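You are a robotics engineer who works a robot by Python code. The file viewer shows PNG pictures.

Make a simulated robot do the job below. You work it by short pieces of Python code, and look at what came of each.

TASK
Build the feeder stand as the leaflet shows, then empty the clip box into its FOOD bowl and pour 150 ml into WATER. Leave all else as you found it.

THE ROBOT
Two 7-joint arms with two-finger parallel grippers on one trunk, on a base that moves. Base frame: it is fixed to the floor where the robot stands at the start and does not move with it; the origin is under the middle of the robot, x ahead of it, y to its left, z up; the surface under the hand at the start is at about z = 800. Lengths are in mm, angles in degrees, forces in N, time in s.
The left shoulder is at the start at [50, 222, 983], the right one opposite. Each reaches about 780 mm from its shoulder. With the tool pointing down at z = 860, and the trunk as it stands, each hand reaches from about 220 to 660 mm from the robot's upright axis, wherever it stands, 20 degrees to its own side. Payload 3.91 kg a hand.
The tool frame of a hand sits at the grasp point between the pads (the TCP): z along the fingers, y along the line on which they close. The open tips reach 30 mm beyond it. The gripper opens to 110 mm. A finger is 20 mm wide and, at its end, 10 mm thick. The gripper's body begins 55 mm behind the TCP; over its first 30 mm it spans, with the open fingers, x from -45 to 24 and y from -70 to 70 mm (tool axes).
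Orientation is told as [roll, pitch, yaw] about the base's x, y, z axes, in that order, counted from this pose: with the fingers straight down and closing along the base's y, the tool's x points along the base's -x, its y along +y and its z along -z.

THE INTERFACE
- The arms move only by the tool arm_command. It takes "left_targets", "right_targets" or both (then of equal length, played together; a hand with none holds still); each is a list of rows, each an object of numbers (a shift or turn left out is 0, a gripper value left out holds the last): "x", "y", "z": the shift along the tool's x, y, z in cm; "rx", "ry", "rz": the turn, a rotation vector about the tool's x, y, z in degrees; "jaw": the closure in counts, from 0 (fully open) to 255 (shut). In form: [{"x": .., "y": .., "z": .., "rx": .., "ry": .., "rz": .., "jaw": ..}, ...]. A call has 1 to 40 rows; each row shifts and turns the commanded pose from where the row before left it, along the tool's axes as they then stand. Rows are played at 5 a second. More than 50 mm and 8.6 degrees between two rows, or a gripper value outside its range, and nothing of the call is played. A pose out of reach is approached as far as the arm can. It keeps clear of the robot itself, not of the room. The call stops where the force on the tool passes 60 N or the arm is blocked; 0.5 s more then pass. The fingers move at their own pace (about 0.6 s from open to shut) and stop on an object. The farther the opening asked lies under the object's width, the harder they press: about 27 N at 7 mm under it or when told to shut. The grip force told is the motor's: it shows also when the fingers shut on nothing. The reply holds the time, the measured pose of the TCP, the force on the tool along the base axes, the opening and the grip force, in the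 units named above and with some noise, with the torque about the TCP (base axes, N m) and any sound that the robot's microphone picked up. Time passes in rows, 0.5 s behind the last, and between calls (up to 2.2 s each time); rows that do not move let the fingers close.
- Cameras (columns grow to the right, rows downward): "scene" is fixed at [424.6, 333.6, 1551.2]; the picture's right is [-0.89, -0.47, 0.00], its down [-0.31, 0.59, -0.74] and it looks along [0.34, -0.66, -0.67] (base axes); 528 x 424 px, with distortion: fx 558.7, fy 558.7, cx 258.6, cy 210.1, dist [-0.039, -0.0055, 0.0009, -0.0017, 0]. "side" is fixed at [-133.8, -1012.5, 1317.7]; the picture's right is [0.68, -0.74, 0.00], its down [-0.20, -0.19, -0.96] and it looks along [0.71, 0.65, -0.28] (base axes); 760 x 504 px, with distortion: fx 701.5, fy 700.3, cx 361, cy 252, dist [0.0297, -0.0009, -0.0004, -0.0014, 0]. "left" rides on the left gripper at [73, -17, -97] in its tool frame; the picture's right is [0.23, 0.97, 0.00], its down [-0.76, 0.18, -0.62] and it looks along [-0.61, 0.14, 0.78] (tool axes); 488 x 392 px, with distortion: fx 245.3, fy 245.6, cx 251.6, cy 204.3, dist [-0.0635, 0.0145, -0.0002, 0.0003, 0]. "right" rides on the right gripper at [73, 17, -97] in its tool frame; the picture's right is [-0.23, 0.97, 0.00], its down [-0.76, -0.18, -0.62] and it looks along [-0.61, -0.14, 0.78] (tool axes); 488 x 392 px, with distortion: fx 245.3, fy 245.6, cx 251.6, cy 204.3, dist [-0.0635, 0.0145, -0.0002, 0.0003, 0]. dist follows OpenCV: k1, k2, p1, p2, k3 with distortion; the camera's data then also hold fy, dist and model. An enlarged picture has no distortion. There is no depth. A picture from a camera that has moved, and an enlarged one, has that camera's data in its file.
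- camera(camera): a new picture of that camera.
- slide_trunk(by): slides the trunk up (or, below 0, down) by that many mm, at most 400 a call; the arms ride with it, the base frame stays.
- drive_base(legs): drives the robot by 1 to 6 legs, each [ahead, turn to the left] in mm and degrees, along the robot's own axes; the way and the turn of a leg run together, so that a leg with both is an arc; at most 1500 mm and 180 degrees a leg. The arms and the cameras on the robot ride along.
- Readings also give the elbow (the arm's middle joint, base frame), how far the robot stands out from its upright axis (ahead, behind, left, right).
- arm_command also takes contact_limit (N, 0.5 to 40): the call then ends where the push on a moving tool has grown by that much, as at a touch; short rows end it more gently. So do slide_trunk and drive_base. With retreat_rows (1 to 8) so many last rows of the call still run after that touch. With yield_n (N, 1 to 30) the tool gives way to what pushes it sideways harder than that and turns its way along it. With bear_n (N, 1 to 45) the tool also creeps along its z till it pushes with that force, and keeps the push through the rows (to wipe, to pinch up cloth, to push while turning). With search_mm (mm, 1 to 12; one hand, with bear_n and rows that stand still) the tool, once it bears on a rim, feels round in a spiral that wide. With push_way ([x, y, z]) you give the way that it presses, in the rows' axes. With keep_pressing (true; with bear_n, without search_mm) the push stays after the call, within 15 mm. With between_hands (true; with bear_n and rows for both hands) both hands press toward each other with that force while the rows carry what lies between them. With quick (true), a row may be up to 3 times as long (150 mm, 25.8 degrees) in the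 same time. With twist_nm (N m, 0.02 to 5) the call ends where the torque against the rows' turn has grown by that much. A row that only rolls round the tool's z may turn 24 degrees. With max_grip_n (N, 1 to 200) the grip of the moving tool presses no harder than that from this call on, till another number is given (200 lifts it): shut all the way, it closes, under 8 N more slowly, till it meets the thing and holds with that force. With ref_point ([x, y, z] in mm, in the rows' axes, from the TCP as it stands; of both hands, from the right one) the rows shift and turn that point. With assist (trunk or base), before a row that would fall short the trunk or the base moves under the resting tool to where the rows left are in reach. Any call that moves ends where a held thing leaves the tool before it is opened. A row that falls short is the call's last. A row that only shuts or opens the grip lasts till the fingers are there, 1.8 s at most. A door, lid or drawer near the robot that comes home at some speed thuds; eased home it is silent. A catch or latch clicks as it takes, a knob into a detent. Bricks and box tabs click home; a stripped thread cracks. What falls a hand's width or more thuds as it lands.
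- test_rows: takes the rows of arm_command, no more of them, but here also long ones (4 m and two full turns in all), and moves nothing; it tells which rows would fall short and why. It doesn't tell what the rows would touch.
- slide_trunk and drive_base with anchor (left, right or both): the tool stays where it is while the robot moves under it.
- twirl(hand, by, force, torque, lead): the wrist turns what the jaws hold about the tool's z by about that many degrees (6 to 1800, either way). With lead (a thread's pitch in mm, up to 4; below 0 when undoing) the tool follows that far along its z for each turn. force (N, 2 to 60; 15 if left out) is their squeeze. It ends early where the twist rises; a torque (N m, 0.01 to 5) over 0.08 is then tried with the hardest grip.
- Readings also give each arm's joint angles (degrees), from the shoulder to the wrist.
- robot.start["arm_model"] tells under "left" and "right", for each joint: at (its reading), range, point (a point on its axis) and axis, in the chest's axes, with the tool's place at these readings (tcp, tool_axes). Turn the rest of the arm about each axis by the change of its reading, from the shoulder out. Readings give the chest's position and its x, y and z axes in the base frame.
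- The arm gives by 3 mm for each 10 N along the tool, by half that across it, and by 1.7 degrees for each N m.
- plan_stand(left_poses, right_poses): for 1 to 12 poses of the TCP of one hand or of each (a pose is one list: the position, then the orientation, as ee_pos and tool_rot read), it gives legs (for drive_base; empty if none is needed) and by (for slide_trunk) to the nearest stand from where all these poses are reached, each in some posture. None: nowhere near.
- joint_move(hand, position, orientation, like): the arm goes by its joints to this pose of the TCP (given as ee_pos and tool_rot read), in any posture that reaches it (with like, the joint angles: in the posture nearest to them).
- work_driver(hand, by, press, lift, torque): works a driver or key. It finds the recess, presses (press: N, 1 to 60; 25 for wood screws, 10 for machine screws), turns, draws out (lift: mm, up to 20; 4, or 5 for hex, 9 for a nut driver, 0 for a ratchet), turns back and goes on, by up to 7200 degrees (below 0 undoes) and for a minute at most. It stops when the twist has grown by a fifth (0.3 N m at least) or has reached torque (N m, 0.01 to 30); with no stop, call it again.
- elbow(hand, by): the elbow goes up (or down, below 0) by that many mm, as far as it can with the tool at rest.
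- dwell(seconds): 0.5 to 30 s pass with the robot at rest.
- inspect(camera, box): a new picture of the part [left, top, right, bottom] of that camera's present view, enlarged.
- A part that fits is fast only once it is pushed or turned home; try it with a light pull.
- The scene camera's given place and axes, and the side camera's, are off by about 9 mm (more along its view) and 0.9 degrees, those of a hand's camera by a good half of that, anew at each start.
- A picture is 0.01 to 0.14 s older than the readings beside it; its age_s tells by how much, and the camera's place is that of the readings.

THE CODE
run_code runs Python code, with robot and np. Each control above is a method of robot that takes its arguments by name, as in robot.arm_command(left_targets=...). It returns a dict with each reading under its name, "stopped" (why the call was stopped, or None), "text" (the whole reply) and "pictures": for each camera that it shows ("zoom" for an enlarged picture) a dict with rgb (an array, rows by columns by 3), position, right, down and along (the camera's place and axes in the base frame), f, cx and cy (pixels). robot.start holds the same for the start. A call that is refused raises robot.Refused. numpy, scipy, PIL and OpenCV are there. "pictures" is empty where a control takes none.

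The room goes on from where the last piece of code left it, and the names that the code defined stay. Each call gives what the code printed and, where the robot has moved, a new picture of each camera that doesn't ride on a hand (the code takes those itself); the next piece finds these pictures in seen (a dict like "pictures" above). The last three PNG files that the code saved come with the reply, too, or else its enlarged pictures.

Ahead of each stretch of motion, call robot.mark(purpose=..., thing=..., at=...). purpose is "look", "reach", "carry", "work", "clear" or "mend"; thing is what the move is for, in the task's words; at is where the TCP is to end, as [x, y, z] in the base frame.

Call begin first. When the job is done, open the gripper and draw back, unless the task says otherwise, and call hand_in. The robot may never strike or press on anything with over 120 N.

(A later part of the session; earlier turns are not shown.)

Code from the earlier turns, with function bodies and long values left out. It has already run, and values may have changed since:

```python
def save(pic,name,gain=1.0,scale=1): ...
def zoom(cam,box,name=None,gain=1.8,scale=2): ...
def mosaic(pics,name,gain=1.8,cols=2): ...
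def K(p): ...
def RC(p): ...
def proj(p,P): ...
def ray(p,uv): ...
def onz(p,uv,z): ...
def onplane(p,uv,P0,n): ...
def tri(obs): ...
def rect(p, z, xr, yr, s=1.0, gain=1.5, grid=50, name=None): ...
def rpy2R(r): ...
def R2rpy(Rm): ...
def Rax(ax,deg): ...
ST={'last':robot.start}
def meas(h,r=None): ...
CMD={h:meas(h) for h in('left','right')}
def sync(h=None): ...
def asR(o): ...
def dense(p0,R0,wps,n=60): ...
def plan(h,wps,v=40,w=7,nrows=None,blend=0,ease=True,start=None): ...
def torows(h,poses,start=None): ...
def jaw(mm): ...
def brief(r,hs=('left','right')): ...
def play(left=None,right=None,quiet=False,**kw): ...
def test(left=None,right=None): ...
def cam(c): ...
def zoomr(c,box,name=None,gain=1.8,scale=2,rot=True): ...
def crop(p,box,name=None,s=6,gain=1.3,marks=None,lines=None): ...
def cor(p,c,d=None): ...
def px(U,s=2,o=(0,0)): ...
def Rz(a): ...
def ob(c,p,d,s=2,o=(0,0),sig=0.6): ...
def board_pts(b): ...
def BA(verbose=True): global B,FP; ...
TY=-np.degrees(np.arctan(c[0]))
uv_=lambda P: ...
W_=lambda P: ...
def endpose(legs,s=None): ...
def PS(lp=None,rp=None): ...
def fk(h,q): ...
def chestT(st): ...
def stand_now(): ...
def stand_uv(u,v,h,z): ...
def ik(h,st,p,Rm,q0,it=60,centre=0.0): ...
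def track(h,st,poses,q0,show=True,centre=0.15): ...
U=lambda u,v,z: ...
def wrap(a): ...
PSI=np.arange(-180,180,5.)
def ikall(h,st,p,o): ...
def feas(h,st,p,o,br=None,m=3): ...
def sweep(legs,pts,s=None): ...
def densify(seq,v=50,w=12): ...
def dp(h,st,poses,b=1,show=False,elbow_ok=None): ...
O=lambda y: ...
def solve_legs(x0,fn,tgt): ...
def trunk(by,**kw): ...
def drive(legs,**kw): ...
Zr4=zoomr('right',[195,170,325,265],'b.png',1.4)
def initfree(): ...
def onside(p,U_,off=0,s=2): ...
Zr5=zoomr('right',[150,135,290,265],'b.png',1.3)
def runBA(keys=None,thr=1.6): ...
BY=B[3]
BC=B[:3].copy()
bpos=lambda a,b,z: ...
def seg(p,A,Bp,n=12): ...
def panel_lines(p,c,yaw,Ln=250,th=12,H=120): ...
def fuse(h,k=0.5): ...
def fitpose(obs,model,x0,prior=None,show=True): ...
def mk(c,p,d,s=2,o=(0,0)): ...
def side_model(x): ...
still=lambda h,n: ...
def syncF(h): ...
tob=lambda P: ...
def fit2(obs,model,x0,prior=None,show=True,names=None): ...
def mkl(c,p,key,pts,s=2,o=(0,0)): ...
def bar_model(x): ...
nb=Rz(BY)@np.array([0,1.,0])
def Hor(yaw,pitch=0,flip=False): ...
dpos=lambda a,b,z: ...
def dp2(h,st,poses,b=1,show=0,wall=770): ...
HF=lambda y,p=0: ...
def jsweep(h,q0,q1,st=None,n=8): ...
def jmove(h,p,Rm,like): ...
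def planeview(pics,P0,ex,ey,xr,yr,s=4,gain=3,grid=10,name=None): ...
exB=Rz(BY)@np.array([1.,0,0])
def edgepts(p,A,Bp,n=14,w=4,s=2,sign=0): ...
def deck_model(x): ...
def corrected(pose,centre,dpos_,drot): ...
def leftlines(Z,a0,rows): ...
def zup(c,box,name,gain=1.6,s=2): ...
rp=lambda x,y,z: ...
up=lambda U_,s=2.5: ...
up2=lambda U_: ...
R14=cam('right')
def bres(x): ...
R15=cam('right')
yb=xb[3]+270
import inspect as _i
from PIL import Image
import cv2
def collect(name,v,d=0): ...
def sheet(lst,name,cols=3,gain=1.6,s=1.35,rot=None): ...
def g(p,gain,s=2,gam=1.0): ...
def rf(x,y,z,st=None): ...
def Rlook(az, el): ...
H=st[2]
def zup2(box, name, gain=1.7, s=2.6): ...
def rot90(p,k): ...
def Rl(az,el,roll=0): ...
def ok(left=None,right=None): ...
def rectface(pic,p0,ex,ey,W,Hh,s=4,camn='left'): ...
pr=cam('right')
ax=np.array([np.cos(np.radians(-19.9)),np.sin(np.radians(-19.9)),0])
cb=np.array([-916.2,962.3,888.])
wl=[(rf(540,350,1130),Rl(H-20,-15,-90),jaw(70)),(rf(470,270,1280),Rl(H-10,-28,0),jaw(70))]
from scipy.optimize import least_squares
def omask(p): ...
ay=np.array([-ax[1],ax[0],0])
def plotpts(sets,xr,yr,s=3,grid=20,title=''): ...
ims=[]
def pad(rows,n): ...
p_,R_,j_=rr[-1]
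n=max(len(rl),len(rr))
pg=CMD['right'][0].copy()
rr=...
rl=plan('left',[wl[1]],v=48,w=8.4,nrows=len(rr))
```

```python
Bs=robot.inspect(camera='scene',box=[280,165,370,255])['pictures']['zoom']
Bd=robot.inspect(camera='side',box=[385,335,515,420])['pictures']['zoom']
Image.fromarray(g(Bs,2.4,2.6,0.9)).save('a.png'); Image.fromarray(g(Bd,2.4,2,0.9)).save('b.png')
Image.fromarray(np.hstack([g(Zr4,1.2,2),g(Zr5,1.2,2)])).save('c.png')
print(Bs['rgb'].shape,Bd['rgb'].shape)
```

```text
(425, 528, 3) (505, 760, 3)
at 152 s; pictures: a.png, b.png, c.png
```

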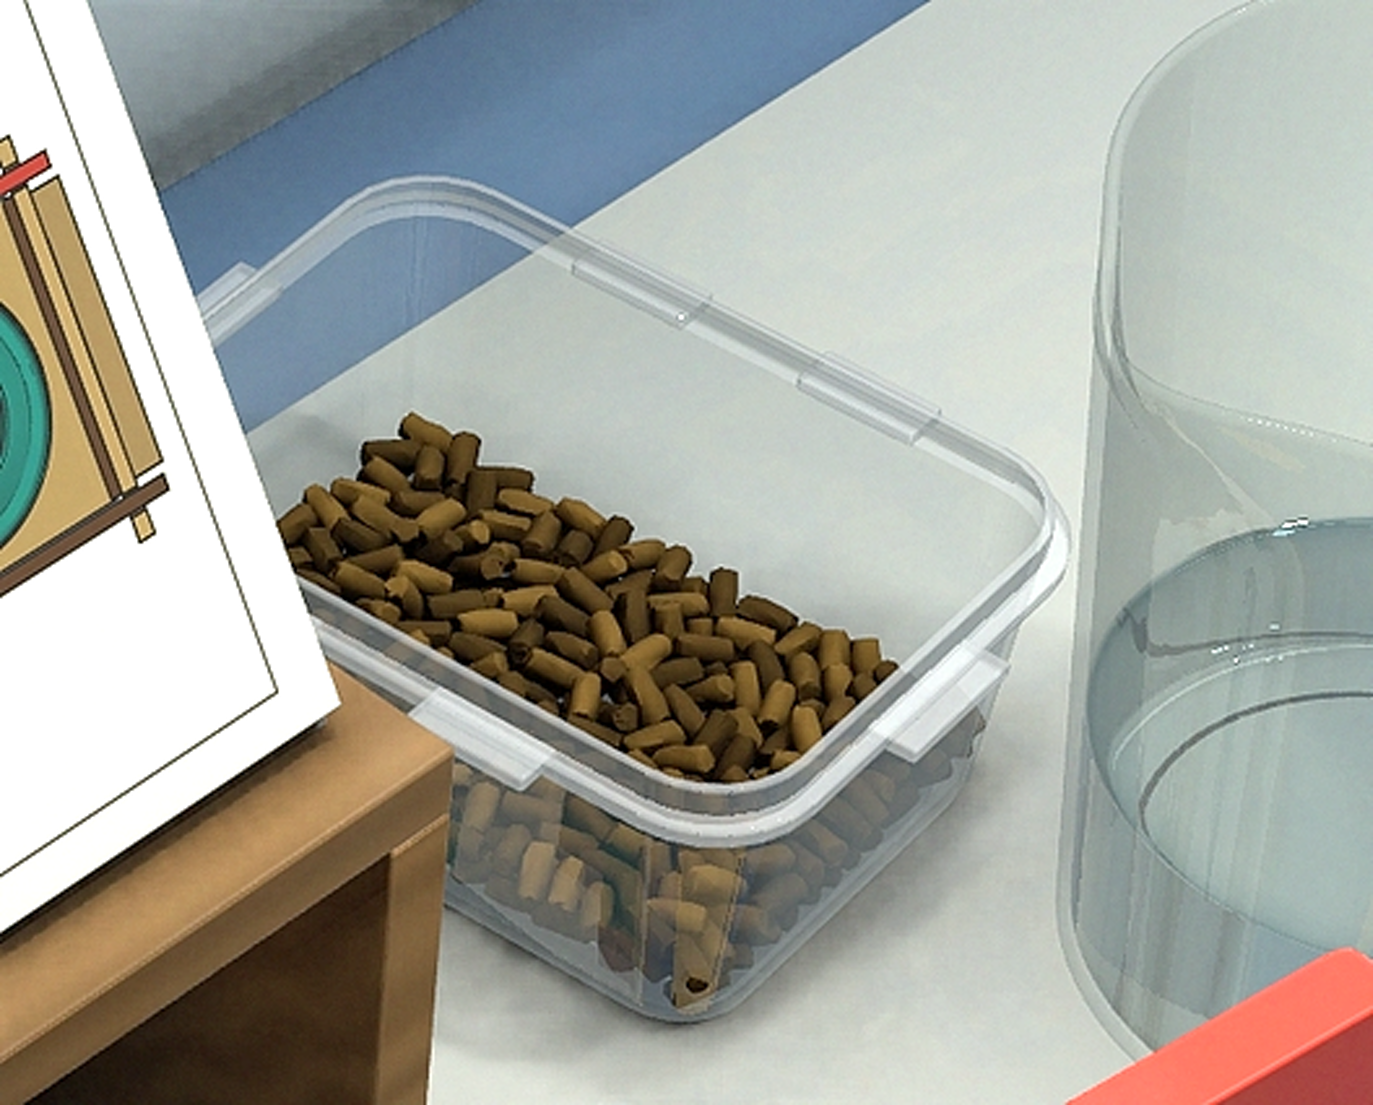

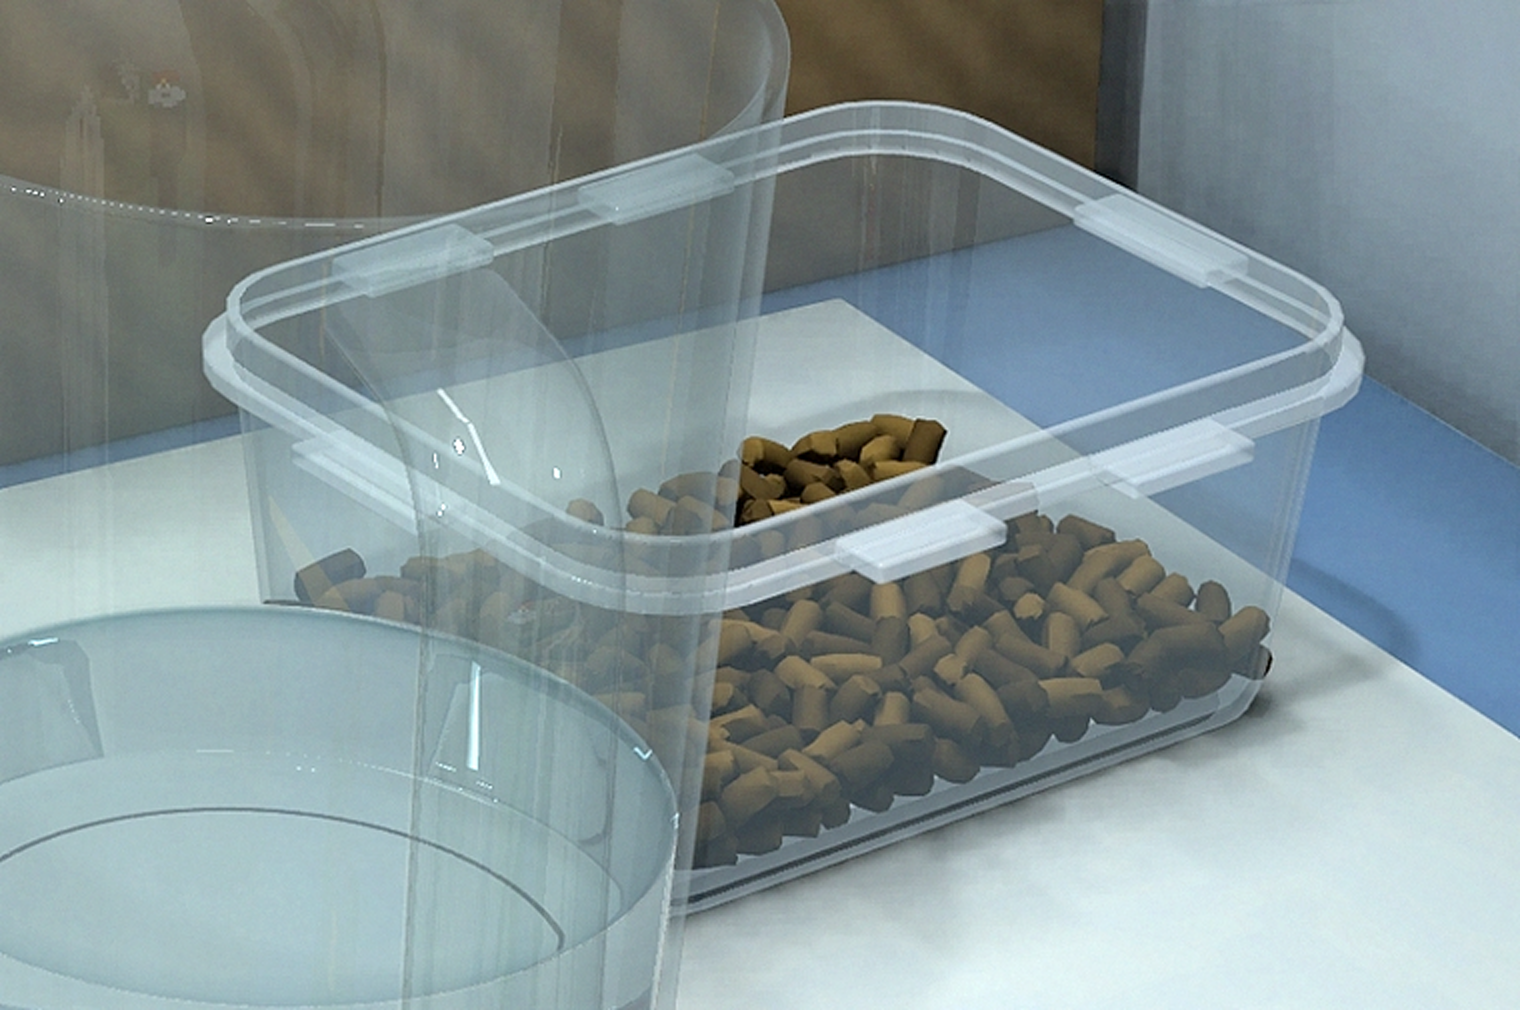

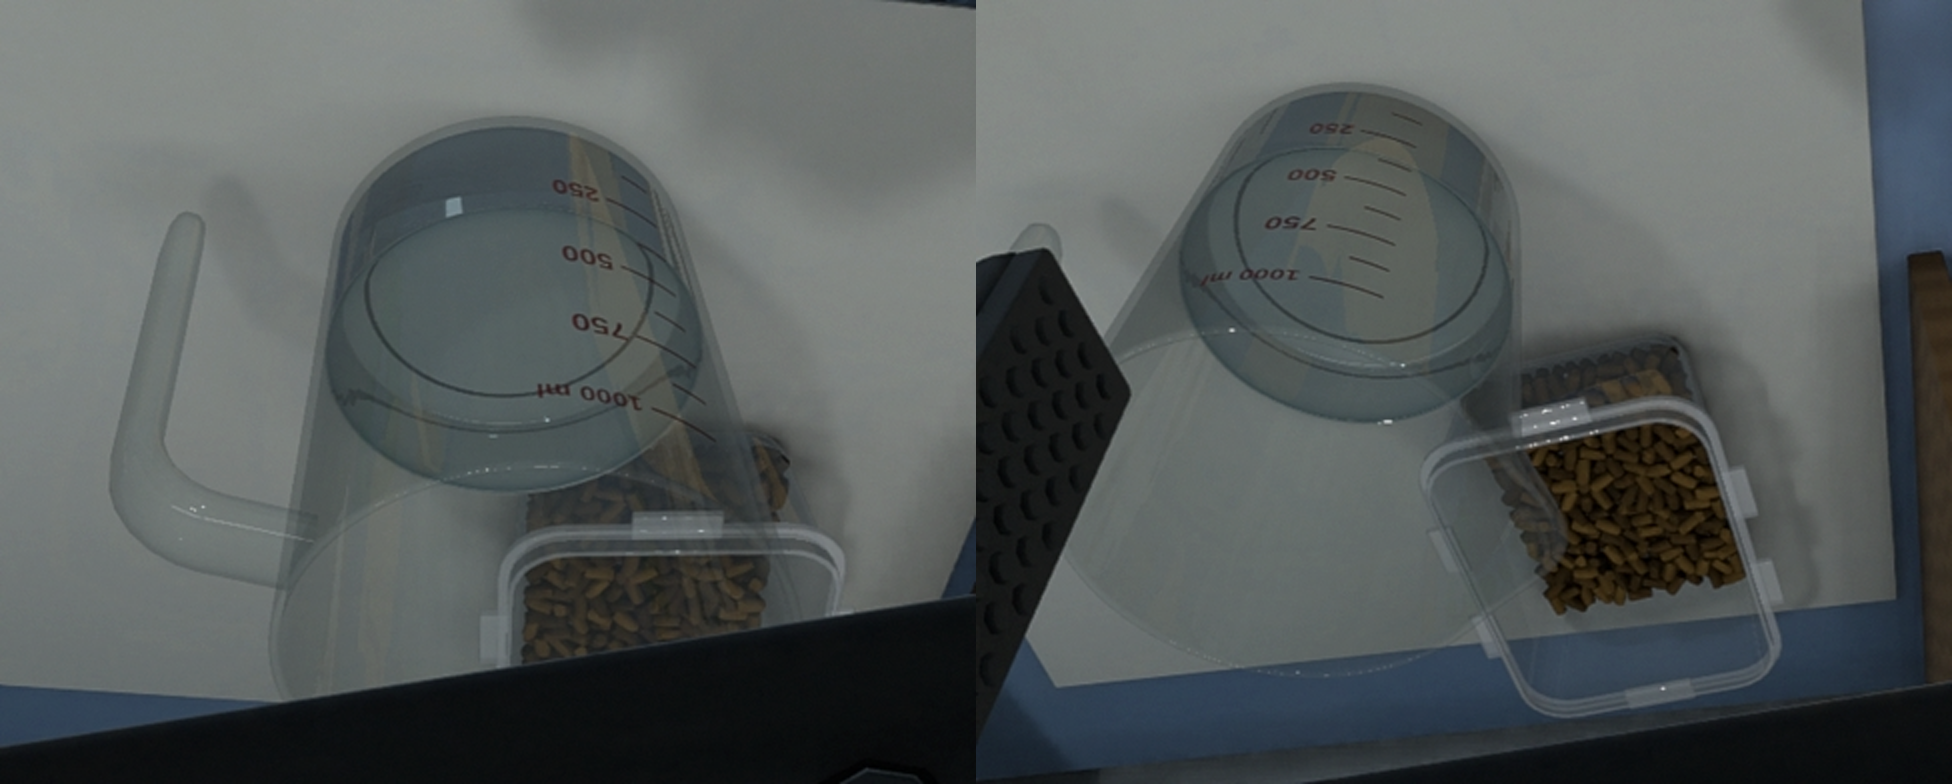

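```python
def rrect(L_,W_,r,n=60):
    pts=[]
    for (sx,sy,a0) in ((1,1,0),(-1,1,90),(-1,-1,180),(1,-1,270)):
        t=np.radians(np.linspace(a0,a0+90,16)); pts.append(np.stack([sx*(L_/2-r)+r*np.cos(t),sy*(W_/2-r)+r*np.sin(t)],1))
    P=np.vstack(pts); return np.vstack([P,P[:1]])
def segd(q,C):
    A=C[:-1]; B=C[1:]; D=B-A; t=np.clip(((q-A)*D).sum(1)/np.maximum((D*D).sum(1),1e-9),0,1); E=q-(A+t[:,None]*D); i=np.argmin((E*E).sum(1))
    return np.sign(D[i,0]*E[i,1]-D[i,1]*E[i,0])*np.hypot(*E[i])
def boxcurve(x,dz=0,grow=0):
    P=rrect(x[4]+2*grow,x[5]+2*grow,max(x[6]+grow,2)); a=np.radians(x[3])
    return np.stack([x[0]+P[:,0]*np.cos(a)-P[:,1]*np.sin(a),x[1]+P[:,0]*np.sin(a)+P[:,1]*np.cos(a),np.full(len(P),x[2]+dz)],1)
tp=lambda pts,s,ox=0:(np.array(pts,float)-[ox,0]+.5)/s-.5
obsB=[(cor(Bd,'side'),tp([(229,305),(246,277),(330,250),(560,184),(780,120),(850,103),(900,102),(960,114),(1080,172),(1260,258),(1328,294),(1340,320),(1318,347),(1240,373),(1050,438),(830,512),(750,535),(680,543),(620,537),(560,517),(450,455),(300,370),(240,333)],2)),
      (cor(Bs,'scene'),tp([(290,240),(350,196),(420,178),(480,186),(560,226),(760,322),(960,420),(1030,462),(1051,505),(1035,560),(960,628),(860,718),(790,775),(735,790),(670,781),(580,735),(400,635)],2.6)),
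      (cor(Zr5,'right'),tp([(1429,490),(1450,463),(1500,449),(1620,424),(1680,416),(1712,436),(1740,520),(1778,640),(1770,672),(1730,690),(1600,711),(1555,714),(1528,695),(1480,600)],2,976))]
def resB(x):
    C=boxcurve(x); out=[]
    for pc,pts in obsB:
        cc=proj(pc,C); sc=np.linalg.norm(np.array(pc['position'])-x[:3])/pc['f']
        out+= [segd(q,cc)*sc for q in pts]
    return np.array(out)
sB=least_squares(resB,[690,-410,865,-10,130,90,15]); xB=sB.x; print(np.round(xB,1),'rms',np.sqrt(np.mean(sB.fun**2)).round(2), 'uv',uv_(xB[:3]), 'yaw rel table',xB[3]-TY)
Js=robot.inspect(camera='scene',box=[335,150,455,270])['pictures']['zoom']
Jd=robot.inspect(camera='side',box=[345,310,475,455])['pictures']['zoom']
def enh(p,s,lo=2,hi=99.5):
    im=p['rgb'].astype(float); a,b=np.percentile(im,lo),np.percentile(im,hi)
    return cv2.resize(np.clip((im-a)/(b-a)*255,0,255).astype(np.uint8),None,fx=s,fy=s,interpolation=cv2.INTER_CUBIC)
Image.fromarray(enh(Js,3)).save('a.png'); Image.fromarray(enh(Jd,2.5)).save('b.png')
```

```text
[ 706.5 -427.1  858.4  -12.   132.4   97.2   18.3] rms 0.78 uv [ 807.6 -170.9  858.4] yaw rel table 7.2273063647578475
at 152 s; pictures: a.png, b.png
```

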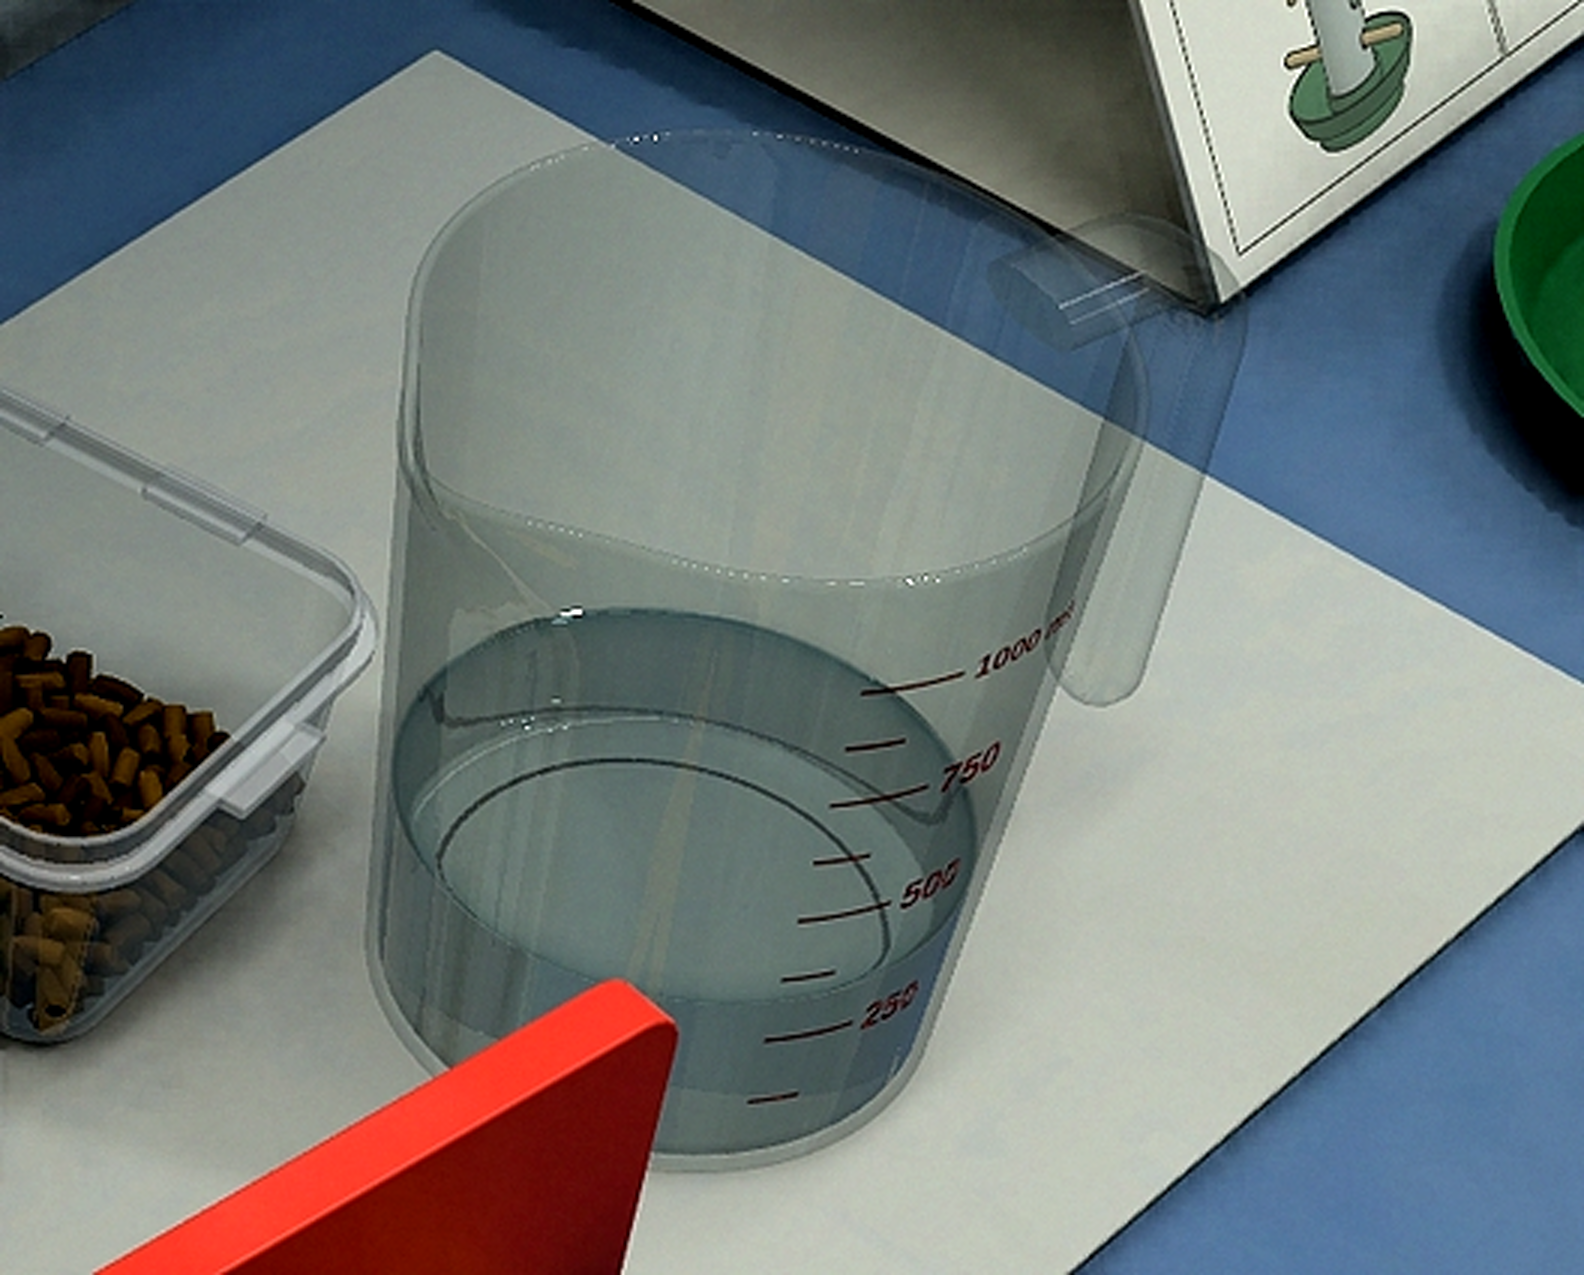

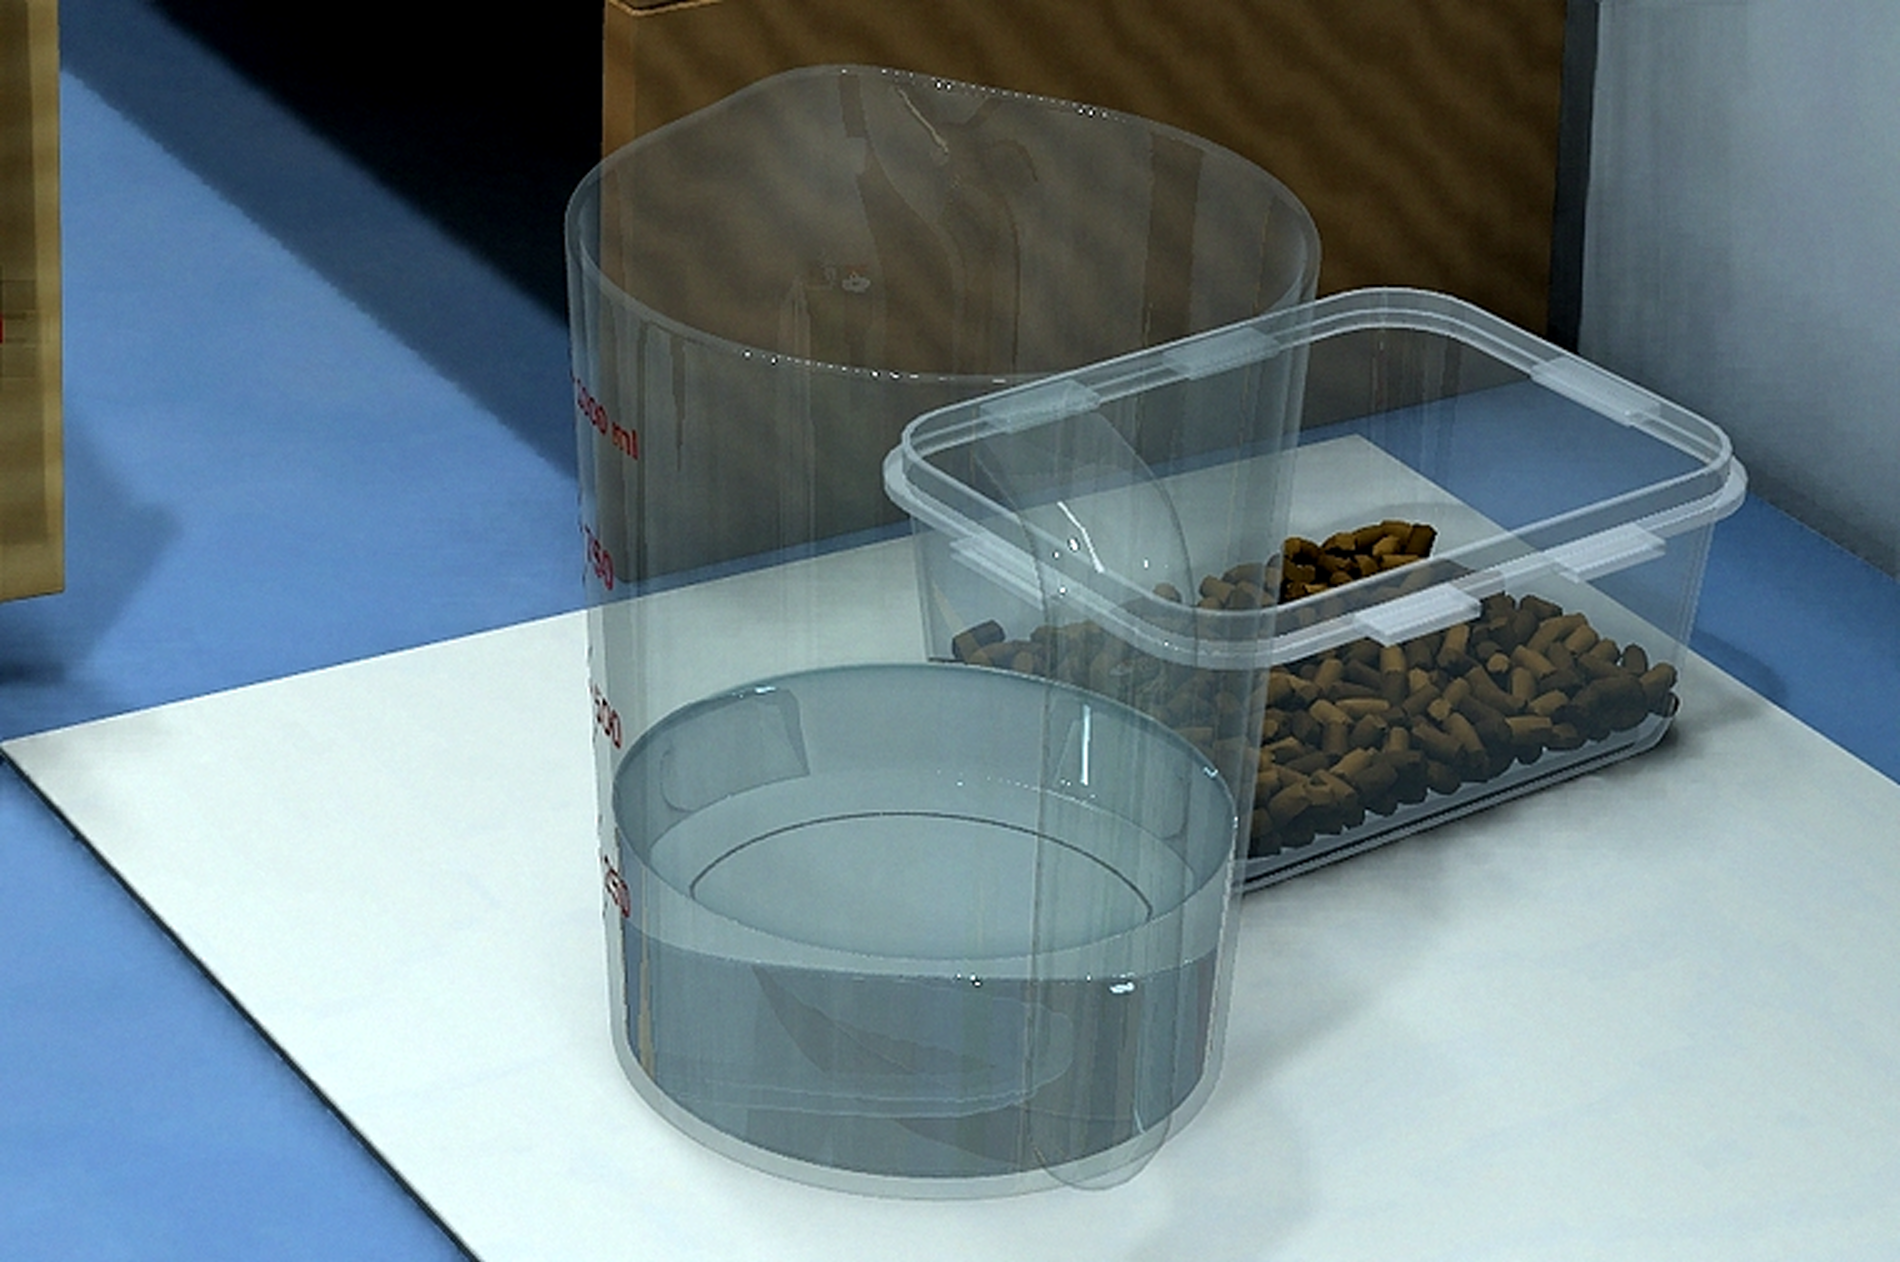

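```python
Jdc=cor(Jd,'side'); Jsc=cor(Js,'scene'); Z4c=cor(Zr4,'right'); Z5c=cor(Zr5,'right')
rimO=[(Jdc,tp([(567,225),(575,195),(610,160),(1200,140),(1270,175),(1312,220),(1320,250),(620,294),(700,340),(800,366),(900,379),(1000,380)],2.5)),
      (Jsc,tp([(415,270),(470,205),(550,160),(700,130),(850,150),(1000,215),(1150,390),(1120,480),(1030,550),(920,583),(800,584)],3)),
      (Z4c,tp([(270,640),(285,585),(340,520),(440,478),(530,465)],2)),
      (Z5c,tp([(1130,350),(1232,329),(1350,340),(1100,590),(1200,650),(1320,676),(1440,645)],2,976))]
botO=[(Jdc,tp([(613,1050),(630,1090),(700,1145),(800,1180),(920,1197),(1020,1192),(1200,1105),(1219,1065)],2.5)),
      (Jsc,tp([(366,960),(385,1020),(440,1070),(700,1172),(800,1158),(880,1115),(920,1065)],3)),
      (Z4c,tp([(345,205),(400,150),(510,116),(600,135),(665,195)],2)),
      (Z5c,tp([(1240,130),(1290,95),(1350,82),(1420,97),(1490,155),(1516,210)],2,976))]
wat=[(Jdc,tp([(613,790),(650,735),(750,685),(900,663),(1050,678),(1180,735),(1238,820),(1200,890),(1100,940),(950,960),(800,940),(680,885),(625,830)],2.5)),
     (Jsc,tp([(393,770),(420,700),(500,640),(620,607),(750,622),(880,690),(955,780),(976,850),(950,920),(880,972),(760,1000),(500,930),(420,850)],3)),
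     (Z4c,tp([(327,350),(345,420),(420,473),(510,491),(620,463),(690,400),(702,350),(520,208),(420,228)],2)),
     (Z5c,tp([(1181,240),(1215,325),(1300,395),(1385,423),(1470,397),(1511,320),(1320,148)],2,976))]
flo=[(Jdc,tp([(628,1030),(650,1075),(720,1130),(820,1165),(920,1176),(1020,1172),(1130,1140),(1195,1085)],2.5)),
     (Jsc,tp([(700,1154),(790,1142),(860,1105),(905,1060)],3)),
     (Z4c,tp([(355,212),(410,157),(510,127),(595,145),(655,200)],2)),(Z5c,tp([(1250,137),(1295,104),(1350,92),(1415,106),(1480,160)],2,976))]
tt=np.radians(np.arange(0,361,3))
def circ(cx,cy,z,r): return np.stack([cx+r*np.cos(tt),cy+r*np.sin(tt),np.full_like(tt,z)],1)
def resJ(x):
    out=[]
    for ob,(z,r) in zip((rimO,botO,wat,flo),x[2:].reshape(4,2)):
        C=circ(x[0],x[1],z,r)
        for pc,pts in ob:
            cc=proj(pc,C); sc=np.linalg.norm(np.array(pc['position'])-C[0])/pc['f']
            out+=[segd(q,cc)*sc for q in pts]
    return np.array(out)
sJ=least_squares(resJ,[570,-440,950,58,802,50,845,52,805,48],loss='soft_l1'); xJ=sJ.x
print(np.round(xJ,1),np.sqrt(np.mean(sJ.fun**2)).round(2),uv_(np.r_[xJ[:2],0]))
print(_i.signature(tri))
print('spout',tri([(Jdc,tp([(835,66)],2.5)[0]),(Jsc,tp([(424,492)],3)[0]),(Z5c,tp([(1560,555)],2,976)[0])]))
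print('htip',tri([(Jdc,tp([(1100,1180)],2.5)[0]),(Jsc,tp([(1100,700)],3)[0]),(Z4c,tp([(188,216)],2)[0])]))
print('hroot',tri([(Jdc,tp([(1030,432)],2.5)[0]),(Jsc,tp([(1030,300)],3)[0]),(Z4c,tp([(300,562)],2)[0])]))
```

```text
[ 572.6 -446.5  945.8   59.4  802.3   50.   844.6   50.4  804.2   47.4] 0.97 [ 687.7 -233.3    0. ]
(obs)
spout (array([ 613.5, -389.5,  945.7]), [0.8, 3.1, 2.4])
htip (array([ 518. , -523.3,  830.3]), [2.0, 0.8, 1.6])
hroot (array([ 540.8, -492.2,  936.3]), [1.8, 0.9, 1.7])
at 152 s; pictures: none, as the robot has not moved
```

```python
am=robot.start['arm_model']['right']
for k in am: print(k,np.round(np.array(am[k],float),2).tolist() if k!='slides' else am[k])
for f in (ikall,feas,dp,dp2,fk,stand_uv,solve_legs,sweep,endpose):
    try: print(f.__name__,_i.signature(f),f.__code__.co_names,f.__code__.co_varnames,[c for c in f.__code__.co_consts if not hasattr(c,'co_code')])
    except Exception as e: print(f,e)
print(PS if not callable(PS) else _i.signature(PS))
print(ST['last']['chest position'],ST['last']['chest axes'])
x=ikall('right',stand_now(),CMD['right'][0],R2rpy(CMD['right'][1])); print(type(x),[getattr(a,'shape',a) for a in x] if isinstance(x,tuple) else getattr(x,'shape',x))
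```

```text
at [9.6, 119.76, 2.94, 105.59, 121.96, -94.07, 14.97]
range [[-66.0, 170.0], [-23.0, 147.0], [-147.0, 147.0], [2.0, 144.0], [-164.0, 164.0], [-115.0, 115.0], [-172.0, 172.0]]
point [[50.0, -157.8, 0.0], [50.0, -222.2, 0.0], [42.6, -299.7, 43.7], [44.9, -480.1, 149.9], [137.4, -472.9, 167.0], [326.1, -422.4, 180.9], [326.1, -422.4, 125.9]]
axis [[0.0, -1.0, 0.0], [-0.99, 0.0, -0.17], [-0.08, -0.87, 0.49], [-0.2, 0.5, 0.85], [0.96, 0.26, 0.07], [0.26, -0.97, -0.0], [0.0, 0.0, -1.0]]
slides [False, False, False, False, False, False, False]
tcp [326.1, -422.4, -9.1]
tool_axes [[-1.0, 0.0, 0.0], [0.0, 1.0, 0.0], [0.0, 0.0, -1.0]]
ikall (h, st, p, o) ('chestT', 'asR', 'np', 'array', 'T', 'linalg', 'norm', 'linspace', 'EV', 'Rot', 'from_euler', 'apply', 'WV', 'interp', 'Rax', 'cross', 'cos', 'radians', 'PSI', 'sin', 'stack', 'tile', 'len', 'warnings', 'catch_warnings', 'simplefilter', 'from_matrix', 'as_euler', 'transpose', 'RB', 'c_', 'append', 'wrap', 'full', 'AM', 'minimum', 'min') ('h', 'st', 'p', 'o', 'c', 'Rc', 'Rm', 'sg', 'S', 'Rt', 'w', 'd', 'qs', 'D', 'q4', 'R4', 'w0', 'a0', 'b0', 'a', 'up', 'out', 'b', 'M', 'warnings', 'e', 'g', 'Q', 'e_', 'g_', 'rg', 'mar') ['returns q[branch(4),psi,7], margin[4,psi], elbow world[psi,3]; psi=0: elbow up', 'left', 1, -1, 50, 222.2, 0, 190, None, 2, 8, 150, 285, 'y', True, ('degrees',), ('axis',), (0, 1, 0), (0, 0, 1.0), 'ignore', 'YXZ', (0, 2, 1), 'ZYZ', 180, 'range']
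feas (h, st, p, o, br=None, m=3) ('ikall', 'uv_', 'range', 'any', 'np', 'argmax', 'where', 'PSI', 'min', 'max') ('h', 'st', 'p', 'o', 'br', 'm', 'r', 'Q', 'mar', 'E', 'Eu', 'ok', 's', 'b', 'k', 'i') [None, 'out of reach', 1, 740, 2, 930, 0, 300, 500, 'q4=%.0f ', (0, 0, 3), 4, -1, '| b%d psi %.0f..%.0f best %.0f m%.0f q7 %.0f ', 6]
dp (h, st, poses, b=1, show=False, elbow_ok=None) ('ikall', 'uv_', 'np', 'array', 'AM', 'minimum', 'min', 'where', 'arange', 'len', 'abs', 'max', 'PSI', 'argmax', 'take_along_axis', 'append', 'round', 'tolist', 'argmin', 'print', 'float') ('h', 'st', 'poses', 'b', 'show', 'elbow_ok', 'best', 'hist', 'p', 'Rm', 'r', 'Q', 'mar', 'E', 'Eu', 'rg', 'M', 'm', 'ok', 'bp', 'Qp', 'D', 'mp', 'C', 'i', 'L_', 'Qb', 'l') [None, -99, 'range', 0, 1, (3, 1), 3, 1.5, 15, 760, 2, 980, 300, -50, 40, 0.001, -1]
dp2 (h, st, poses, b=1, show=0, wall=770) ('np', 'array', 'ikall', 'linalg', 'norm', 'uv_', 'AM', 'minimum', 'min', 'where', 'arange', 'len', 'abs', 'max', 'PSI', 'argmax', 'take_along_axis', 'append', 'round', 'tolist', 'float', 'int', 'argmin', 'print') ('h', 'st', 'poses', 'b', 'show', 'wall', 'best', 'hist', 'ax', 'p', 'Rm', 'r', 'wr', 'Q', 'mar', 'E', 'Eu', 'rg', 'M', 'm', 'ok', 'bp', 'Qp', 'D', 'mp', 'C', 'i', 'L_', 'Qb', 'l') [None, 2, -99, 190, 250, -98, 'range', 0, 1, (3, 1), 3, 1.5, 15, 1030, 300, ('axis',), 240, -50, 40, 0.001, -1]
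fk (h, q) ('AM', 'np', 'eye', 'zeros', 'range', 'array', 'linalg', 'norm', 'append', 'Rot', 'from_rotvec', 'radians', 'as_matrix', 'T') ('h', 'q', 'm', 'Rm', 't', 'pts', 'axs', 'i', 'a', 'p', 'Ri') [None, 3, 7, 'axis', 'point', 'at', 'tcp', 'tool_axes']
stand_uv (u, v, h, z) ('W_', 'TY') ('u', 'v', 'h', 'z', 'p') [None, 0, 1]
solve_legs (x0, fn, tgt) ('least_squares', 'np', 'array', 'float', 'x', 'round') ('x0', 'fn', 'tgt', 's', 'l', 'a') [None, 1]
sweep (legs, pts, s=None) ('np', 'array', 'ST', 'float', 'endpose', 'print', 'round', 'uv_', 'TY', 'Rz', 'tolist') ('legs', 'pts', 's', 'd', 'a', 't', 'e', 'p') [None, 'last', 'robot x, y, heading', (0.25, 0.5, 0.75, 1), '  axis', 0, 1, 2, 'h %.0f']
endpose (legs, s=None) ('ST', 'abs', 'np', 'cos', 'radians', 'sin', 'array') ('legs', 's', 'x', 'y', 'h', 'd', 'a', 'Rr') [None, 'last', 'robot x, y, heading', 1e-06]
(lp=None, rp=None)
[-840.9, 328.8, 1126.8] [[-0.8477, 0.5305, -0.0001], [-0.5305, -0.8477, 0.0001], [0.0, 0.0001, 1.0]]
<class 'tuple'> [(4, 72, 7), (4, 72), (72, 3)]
at 152 s; pictures: none, as the robot has not moved
```

```python
from scipy.spatial.transform import Rotation as Rot, Slerp
ez=np.array([0,0,1.])
def azv(a): return np.array([np.cos(np.radians(a)),np.sin(np.radians(a)),0])
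def RA(axis,deg): return Rot.from_rotvec(np.array(axis,float)/np.linalg.norm(axis)*np.radians(deg)).as_matrix()
BOXp=xB[:3].copy(); BOXR=RA(ez,xB[3])
def toolR(z,x):
    z=np.array(z,float); z/=np.linalg.norm(z); x=np.array(x,float); x=x-z*(x@z); x/=np.linalg.norm(x); return np.column_stack([x,np.cross(z,x),z])
G1=(np.array([0,-48.5,4.]),toolR([0,0,-1],[1,0,0]))
def G2(tau,y0=0): 
    t=np.radians(tau); return (np.array([66.,y0,4.]),toolR([0,np.sin(t),-np.cos(t)],[0,-1,0]))
def lipb(dang,sx=-1): return np.array([sx*47.9,30.3,0])+18.3*azv(dang)
def box_pour(tilt,lip,Daz,dang):
    R_=RA(np.cross(ez,azv(Daz)),tilt)@RA(ez,Daz-dang); return lip-R_@lipb(dang),R_
def toolof(bp,G): return bp[0]+bp[1]@G[0],bp[1]@G[1]
def interp(P,step=60,ang=12):
    out=[P[0]]
    for (p0,R0),(p1,R1) in zip(P[:-1],P[1:]):
        rv=Rot.from_matrix(R1@R0.T).as_rotvec(); n=int(max(1,np.ceil(np.linalg.norm(p1-p0)/step),np.ceil(np.degrees(np.linalg.norm(rv))/ang)))
        for i in range(1,n+1): out.append((p0+(p1-p0)*i/n,Rot.from_rotvec(rv*i/n).as_matrix()@R0))
    return out
def chain(h,st,poses,brs=(0,1,2,3),jump=35,show=False,wmin=235):
    rg=np.array(robot.start['arm_model'][h]['range']); data=[]
    for p,Rm in poses:
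        r_=ikall(h,st,p,R2rpy(Rm))
        if r_ is None: return -99,None
        Q,mar,E=r_; w=p-190*Rm[:,2]
        if np.hypot(w[0]-st[0],w[1]-st[1])<wmin: return -98,None
        Eu=np.array([uv_(e) for e in E]); 
        okE=(np.hypot(E[:,0]-st[0],E[:,1]-st[1])>250)&((Eu[:,2]>1030)|(Eu[:,0]<290)|((Eu[:,2]>920)&(Eu[:,1]<-150)&(Eu[:,0]<560)))&(Eu[:,1]<770)
        M=np.minimum(Q-rg[:,0],rg[:,1]-Q); M[...,3]=np.minimum(Q[...,3]-8,144-Q[...,3])*1.0
        m=np.where(okE[None,:],M.min(-1),-50); data.append((Q.reshape(-1,7),m.reshape(-1)))
    best=data[0][1].copy(); mask=np.repeat([b in brs for b in range(4)],72); best[~mask]=-60; bp=[]
    for (Q0,_),(Q1,m1) in zip(data[:-1],data[1:]):
        i0=np.where(best>-5)[0]; i1=np.where(m1>-5)[0]
        if len(i0)==0 or len(i1)==0: return -40,None
        D=np.abs(Q1[i1][:,None]-Q0[i0][None]).max(-1); C=np.where(D<jump,best[i0][None]-1e-3*D,-45); k=C.argmax(1)
        nb_=np.full(288,-60.); nb_[i1]=np.minimum(C[np.arange(len(i1)),k],m1[i1]); b_=np.zeros(288,int); b_[i1]=i0[k]; best=nb_; bp.append(b_)
    i=int(best.argmax()); sc=best[i]; idx=[i]
    for b_ in bp[::-1]: idx.append(b_[idx[-1]])
    qs=[d[0][j] for d,j in zip(data,idx[::-1])]
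    if show:
        for q,j in zip(qs,idx[::-1]): print(j//72,PSI[j%72],np.round(q))
    return sc,qs
cupL=bpos(3,61,951); cupR=bpos(3,-61,951)
def boxpath(G,Daz,dang=135,tmax=125):
    D=azv(Daz); P=[(BOXp,BOXR),(BOXp+[0,0,170],BOXR)]
    P+=[box_pour(10,cupL-70*D+[0,0,120],Daz,dang),box_pour(50,cupL-22*D+[0,0,35],Daz,dang),box_pour(90,cupL-20*D+[0,0,22],Daz,dang),box_pour(tmax,cupL-15*D+[0,0,38],Daz,dang)]
    return interp([toolof(b,G) for b in P],step=90,ang=15)
import time; t0=time.time(); res=[]
for gname,G,dangs in (('G1',G1,(135,)),('G2',G2(35),(125,))):
  for Drel in (100,130,160,190,220):
    path=boxpath(G,TY+Drel,dangs[0])
    for u in (130,200):
      for v in (-400,-280,-160,-40,80):
        for h in (-15,5,25,45):
          st_=stand_uv(u,v,h,1130)
          sh=np.array(st_[:2])+RA(ez,st_[2])[:2,:2]@[50,-222]
          if max(np.linalg.norm(p-190*R_[:,2]-np.r_[sh,1130]) for p,R_ in path)>578: continue
          sc,_=chain('right',st_,path); res.append((sc,gname,Drel,u,v,h))
res.sort(reverse=True); print(time.time()-t0,len(res))
for r_ in res[:30]: print(np.round(r_[0],1),r_[1:])
```

```text
2.233064651489258 46
-1.3 ('G2', 190, 200, -40, 45)
-40 ('G2', 160, 200, 80, 45)
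-40 ('G2', 160, 200, -40, 45)
-40 ('G2', 160, 200, -40, 25)
-40 ('G2', 130, 200, 80, 45)
-40 ('G2', 130, 200, -40, 45)
-40 ('G2', 100, 200, 80, 45)
-40 ('G1', 220, 130, 80, 25)
-40 ('G1', 220, 130, -40, 45)
-40 ('G1', 190, 130, -40, 45)
-40 ('G1', 160, 200, -40, 45)
-40 ('G1', 160, 200, -40, 25)
-40 ('G1', 160, 200, -40, 5)
-40 ('G1', 160, 200, -160, 45)
-40 ('G1', 160, 130, 80, 45)
-40 ('G1', 160, 130, 80, 25)
-40 ('G1', 160, 130, -40, 45)
-40 ('G1', 160, 130, -40, 25)
-40 ('G1', 160, 130, -160, 45)
-40 ('G1', 130, 200, 80, 45)
-40 ('G1', 130, 200, 80, 25)
-40 ('G1', 130, 200, 80, 5)
-40 ('G1', 130, 200, -40, 45)
-40 ('G1', 130, 130, 80, 45)
-40 ('G1', 130, 130, 80, 25)
-40 ('G1', 130, 130, -40, 45)
-40 ('G1', 100, 200, 80, 45)
-40 ('G1', 100, 200, 80, 25)
-40 ('G1', 100, 130, 80, 45)
-40 ('G1', 100, 130, 80, 25)
at 152 s; pictures: none, as the robot has not moved
```

```python
def hmap(P):
    B=(P-np.array(BC))@np.stack([exB,nb,ez],1); a,b=B[:,0],B[:,1]; Hh=np.full(len(P),800.)
    Hh=np.where((abs(a)<108)&(abs(b)<178),908,Hh)
    rr_=np.hypot(a-3,abs(b)-61); Hh=np.where(rr_<86,916,Hh); Hh=np.where(rr_<70,np.interp(rr_,[54,70],[951,916]),Hh); Hh=np.where(rr_<44,915,Hh)
    Hh=np.where((abs(a+102.5)<7)&(abs(b)<198),930,Hh)
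    Hh=np.where((abs(abs(b)-171.4)<8)&(abs(a)<127),938,Hh)
    Hh=np.where((abs(a-102.5)<8)&(abs(b)<199),991,Hh)
    return Hh
def boxpts(x0,x1,y0,y1,z0,z1,s=6):
    X,Y,Z_=np.meshgrid(np.linspace(x0,x1,int((x1-x0)/s)+2),np.linspace(y0,y1,int((y1-y0)/s)+2),np.linspace(z0,z1,int((z1-z0)/s)+2),indexing='ij')
    m=np.zeros(X.shape,bool); m[[0,-1]]=1; m[:,[0,-1]]=1; m[:,:,[0,-1]]=1
    return np.stack([X[m],Y[m],Z_[m]],1)
def handpts(w=3,h='right'):
    t=np.radians(np.arange(0,360,8)); cyl=np.vstack([np.stack([r*np.cos(t),r*np.sin(t),np.full_like(t,z)],1) for z,r in [(z,47) for z in range(-120,-160,-6)]+[(z,58) for z in range(-160,-235,-6)]])
    cy=17 if h=='right' else -17
    return np.vstack([boxpts(-45,24,-66,66,-120,-55),cyl,boxpts(55,95,cy-20,cy+20,-120,-80),boxpts(-10,10,w/2,w/2+14,-55,30),boxpts(-10,10,-w/2-14,-w/2,-55,30),boxpts(-12,12,w/2,w/2+24,-70,-40),boxpts(-12,12,-w/2-24,-w/2,-70,-40)])
HP=handpts()
def dens(C,s=4):
    out=[]
    for a,b in zip(C[:-1],C[1:]):
        n=int(np.linalg.norm(b-a)/s)+1; out+=[a+(b-a)*i/n for i in range(n)]
    return np.array(out)
BP=np.vstack([np.c_[c_,np.full(len(c_),z)] for z,gr in [(0,0),(-6,3.5)]+[(z,-1.5+z*0.08) for z in range(-10,-59,-6)] for c_ in [dens(rrect(132.4+2*gr,97.2+2*gr,18.3+gr))]]+[boxpts(-55,55,-38,38,-58,-57)])
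def clr(pose,pts):
    P=pose[0]+pts@pose[1].T; return (P[:,2]-hmap(P)).min()
def pourseq(Daz,dang,hs=(35,22,38),tmax=125):
    D=azv(Daz)
    return [box_pour(35,cupL-35*D+[0,0,hs[0]+35],Daz,dang),box_pour(55,cupL-22*D+[0,0,hs[0]],Daz,dang),box_pour(72,cupL-21*D+[0,0,(hs[0]+hs[1])/2],Daz,dang),box_pour(90,cupL-20*D+[0,0,hs[1]],Daz,dang),box_pour(108,cupL-18*D+[0,0,(hs[1]+hs[2])/2],Daz,dang),box_pour(tmax,cupL-15*D+[0,0,hs[2]],Daz,dang)]
for gname,G,dang in (('G1',G1,135),('G2',G2(35),125)):
    for Drel in (90,120,150,180,210,240,270,290):
        sq=pourseq(BY+Drel,dang)
        print(gname,Drel,'box',[int(clr(b,BP)) for b in sq],'hand',[int(clr(toolof(b,G),HP)) for b in sq],'wrist end',np.round(uv_(toolof(sq[-1],G)[0]-190*toolof(sq[-1],G)[1][:,2])))
```

```text
G1 90 box [26, 6, 17, 25, 44, 64] hand [112, 103, 81, 51, 32, 3] wrist end [530. 412. 966.]
G1 120 box [9, 4, 22, 25, 44, 64] hand [100, 93, 81, 51, 37, -7] wrist end [426. 387. 966.]
G1 150 box [0, -11, 3, 25, 44, 64] hand [60, 120, 81, 51, 37, 18] wrist end [348. 313. 966.]
G1 180 box [-1, -6, 18, 25, 44, 64] hand [83, 53, 81, 51, 37, 11] wrist end [317. 211. 966.]
G1 210 box [-1, -10, 5, 25, 44, 64] hand [78, 56, 81, 51, 37, 6] wrist end [342. 106. 966.]
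G1 240 box [9, 4, 21, 25, 44, 64] hand [67, 119, 81, 51, 19, -31] wrist end [416.  29. 966.]
G1 270 box [49, 18, 23, 25, 44, 64] hand [122, 117, 81, 51, 21, -32] wrist end [519.  -2. 966.]
G1 290 box [49, 18, 23, 25, 44, 64] hand [122, 114, 81, 31, -35, -96] wrist end [590.   9. 966.]
G2 90 box [26, 6, 17, 25, 44, 47] hand [68, 58, 68, 70, 76, 48] wrist end [ 568.  430. 1059.]
G2 120 box [4, -5, 11, 25, 44, 60] hand [103, 51, 58, 68, 90, 58] wrist end [ 449.  422. 1059.]
G2 150 box [-2, -14, -1, 20, 44, 60] hand [125, 55, 61, 95, 101, 66] wrist end [ 351.  355. 1059.]
G2 180 box [0, -6, 18, 25, 44, 60] hand [73, 54, 120, 95, 96, 67] wrist end [ 299.  249. 1059.]
G2 210 box [0, -8, 10, 25, 44, 60] hand [123, 104, 116, 95, 97, 66] wrist end [ 307.  130. 1059.]
G2 240 box [13, 12, 23, 25, 44, 60] hand [151, 104, 120, 95, 104, 60] wrist end [ 374.   32. 1059.]
G2 270 box [49, 18, 23, 25, 44, 60] hand [115, 118, 120, 95, 70, 49] wrist end [ 480.  -20. 1059.]
G2 290 box [49, 18, 23, 25, 44, 60] hand [122, 112, 120, 94, 69, 7] wrist end [ 560.  -22. 1059.]
at 152 s; pictures: none, as the robot has not moved
```

```python
def reachok(h,st_,path,lim=575):
    sh=np.r_[np.array(st_[:2])+RA(ez,st_[2])[:2,:2]@[50,222 if h=='left' else -222],st_[3]]
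    d=[np.linalg.norm(p-190*R_[:,2]-sh) for p,R_ in path]; return max(d)<lim and min(d)>200
t0=time.time(); res=[]
for tau in (25,40):
  G=G2(tau)
  pick=interp([toolof((BOXp+[0,0,dz],BOXR),G) for dz in (0,150)],step=80)
  for Drel in (90,120,210,240,270):
    pour=interp([toolof(b,G) for b in pourseq(BY+Drel,125)],step=90,ang=18)
    for u in (100,150,200):
      for v in (-200,-130,-60,10,80,150):
        for h in (0,15,30,45,60):
          for cz in (1060,1150):
            st_=stand_uv(u,v,h,cz)
            if not(reachok('right',st_,pick) and reachok('right',st_,pour)): continue
            s1,_=chain('right',st_,pick); s2,_=chain('right',st_,pour)
            res.append((min(s1,s2),round(s1),round(s2),tau,Drel,u,v,h,cz))
res.sort(reverse=True); print(time.time()-t0,len(res))
for r_ in res[:30]: print(r_[1:])
```

```text
7.169621229171753 136
(20, 19, 40, 210, 150, -60, 45, 1060)
(33, 17, 40, 210, 150, -130, 60, 1060)
(34, 15, 40, 210, 200, -130, 60, 1060)
(43, 13, 25, 270, 200, -200, 60, 1150)
(33, 12, 25, 270, 150, -130, 45, 1150)
(35, 11, 25, 270, 200, -130, 45, 1150)
(41, 11, 40, 210, 150, -130, 60, 1150)
(25, 11, 40, 210, 150, -60, 45, 1150)
(40, 10, 25, 240, 150, -130, 60, 1150)
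(31, 9, 25, 210, 150, -130, 60, 1060)
(38, 9, 40, 210, 200, -130, 60, 1150)
(26, 8, 40, 210, 150, -60, 60, 1060)
(33, 8, 40, 210, 150, -60, 60, 1150)
(41, 8, 40, 210, 200, -130, 45, 1150)
(21, 7, 25, 210, 150, -60, 45, 1060)
(28, 6, 25, 210, 150, -60, 60, 1060)
(32, 6, 25, 210, 200, -130, 60, 1060)
(35, 5, 25, 270, 200, -60, 30, 1150)
(38, 5, 40, 240, 200, -130, 60, 1150)
(31, 5, 25, 240, 150, -130, 60, 1060)
(41, 4, 40, 240, 150, -130, 60, 1150)
(43, 3, 25, 210, 200, -200, 60, 1150)
(40, 3, 25, 270, 150, -130, 60, 1150)
(29, 3, 25, 270, 150, -60, 45, 1150)
(35, 3, 25, 210, 200, -130, 45, 1150)
(25, 2, 40, 270, 150, -60, 45, 1150)
(34, 2, 40, 240, 200, -130, 60, 1060)
(25, 2, 40, 240, 150, -60, 45, 1150)
(40, 2, 25, 210, 150, -130, 60, 1150)
(38, 0, 25, 210, 150, -60, 60, 1150)
at 152 s; pictures: none, as the robot has not moved
```

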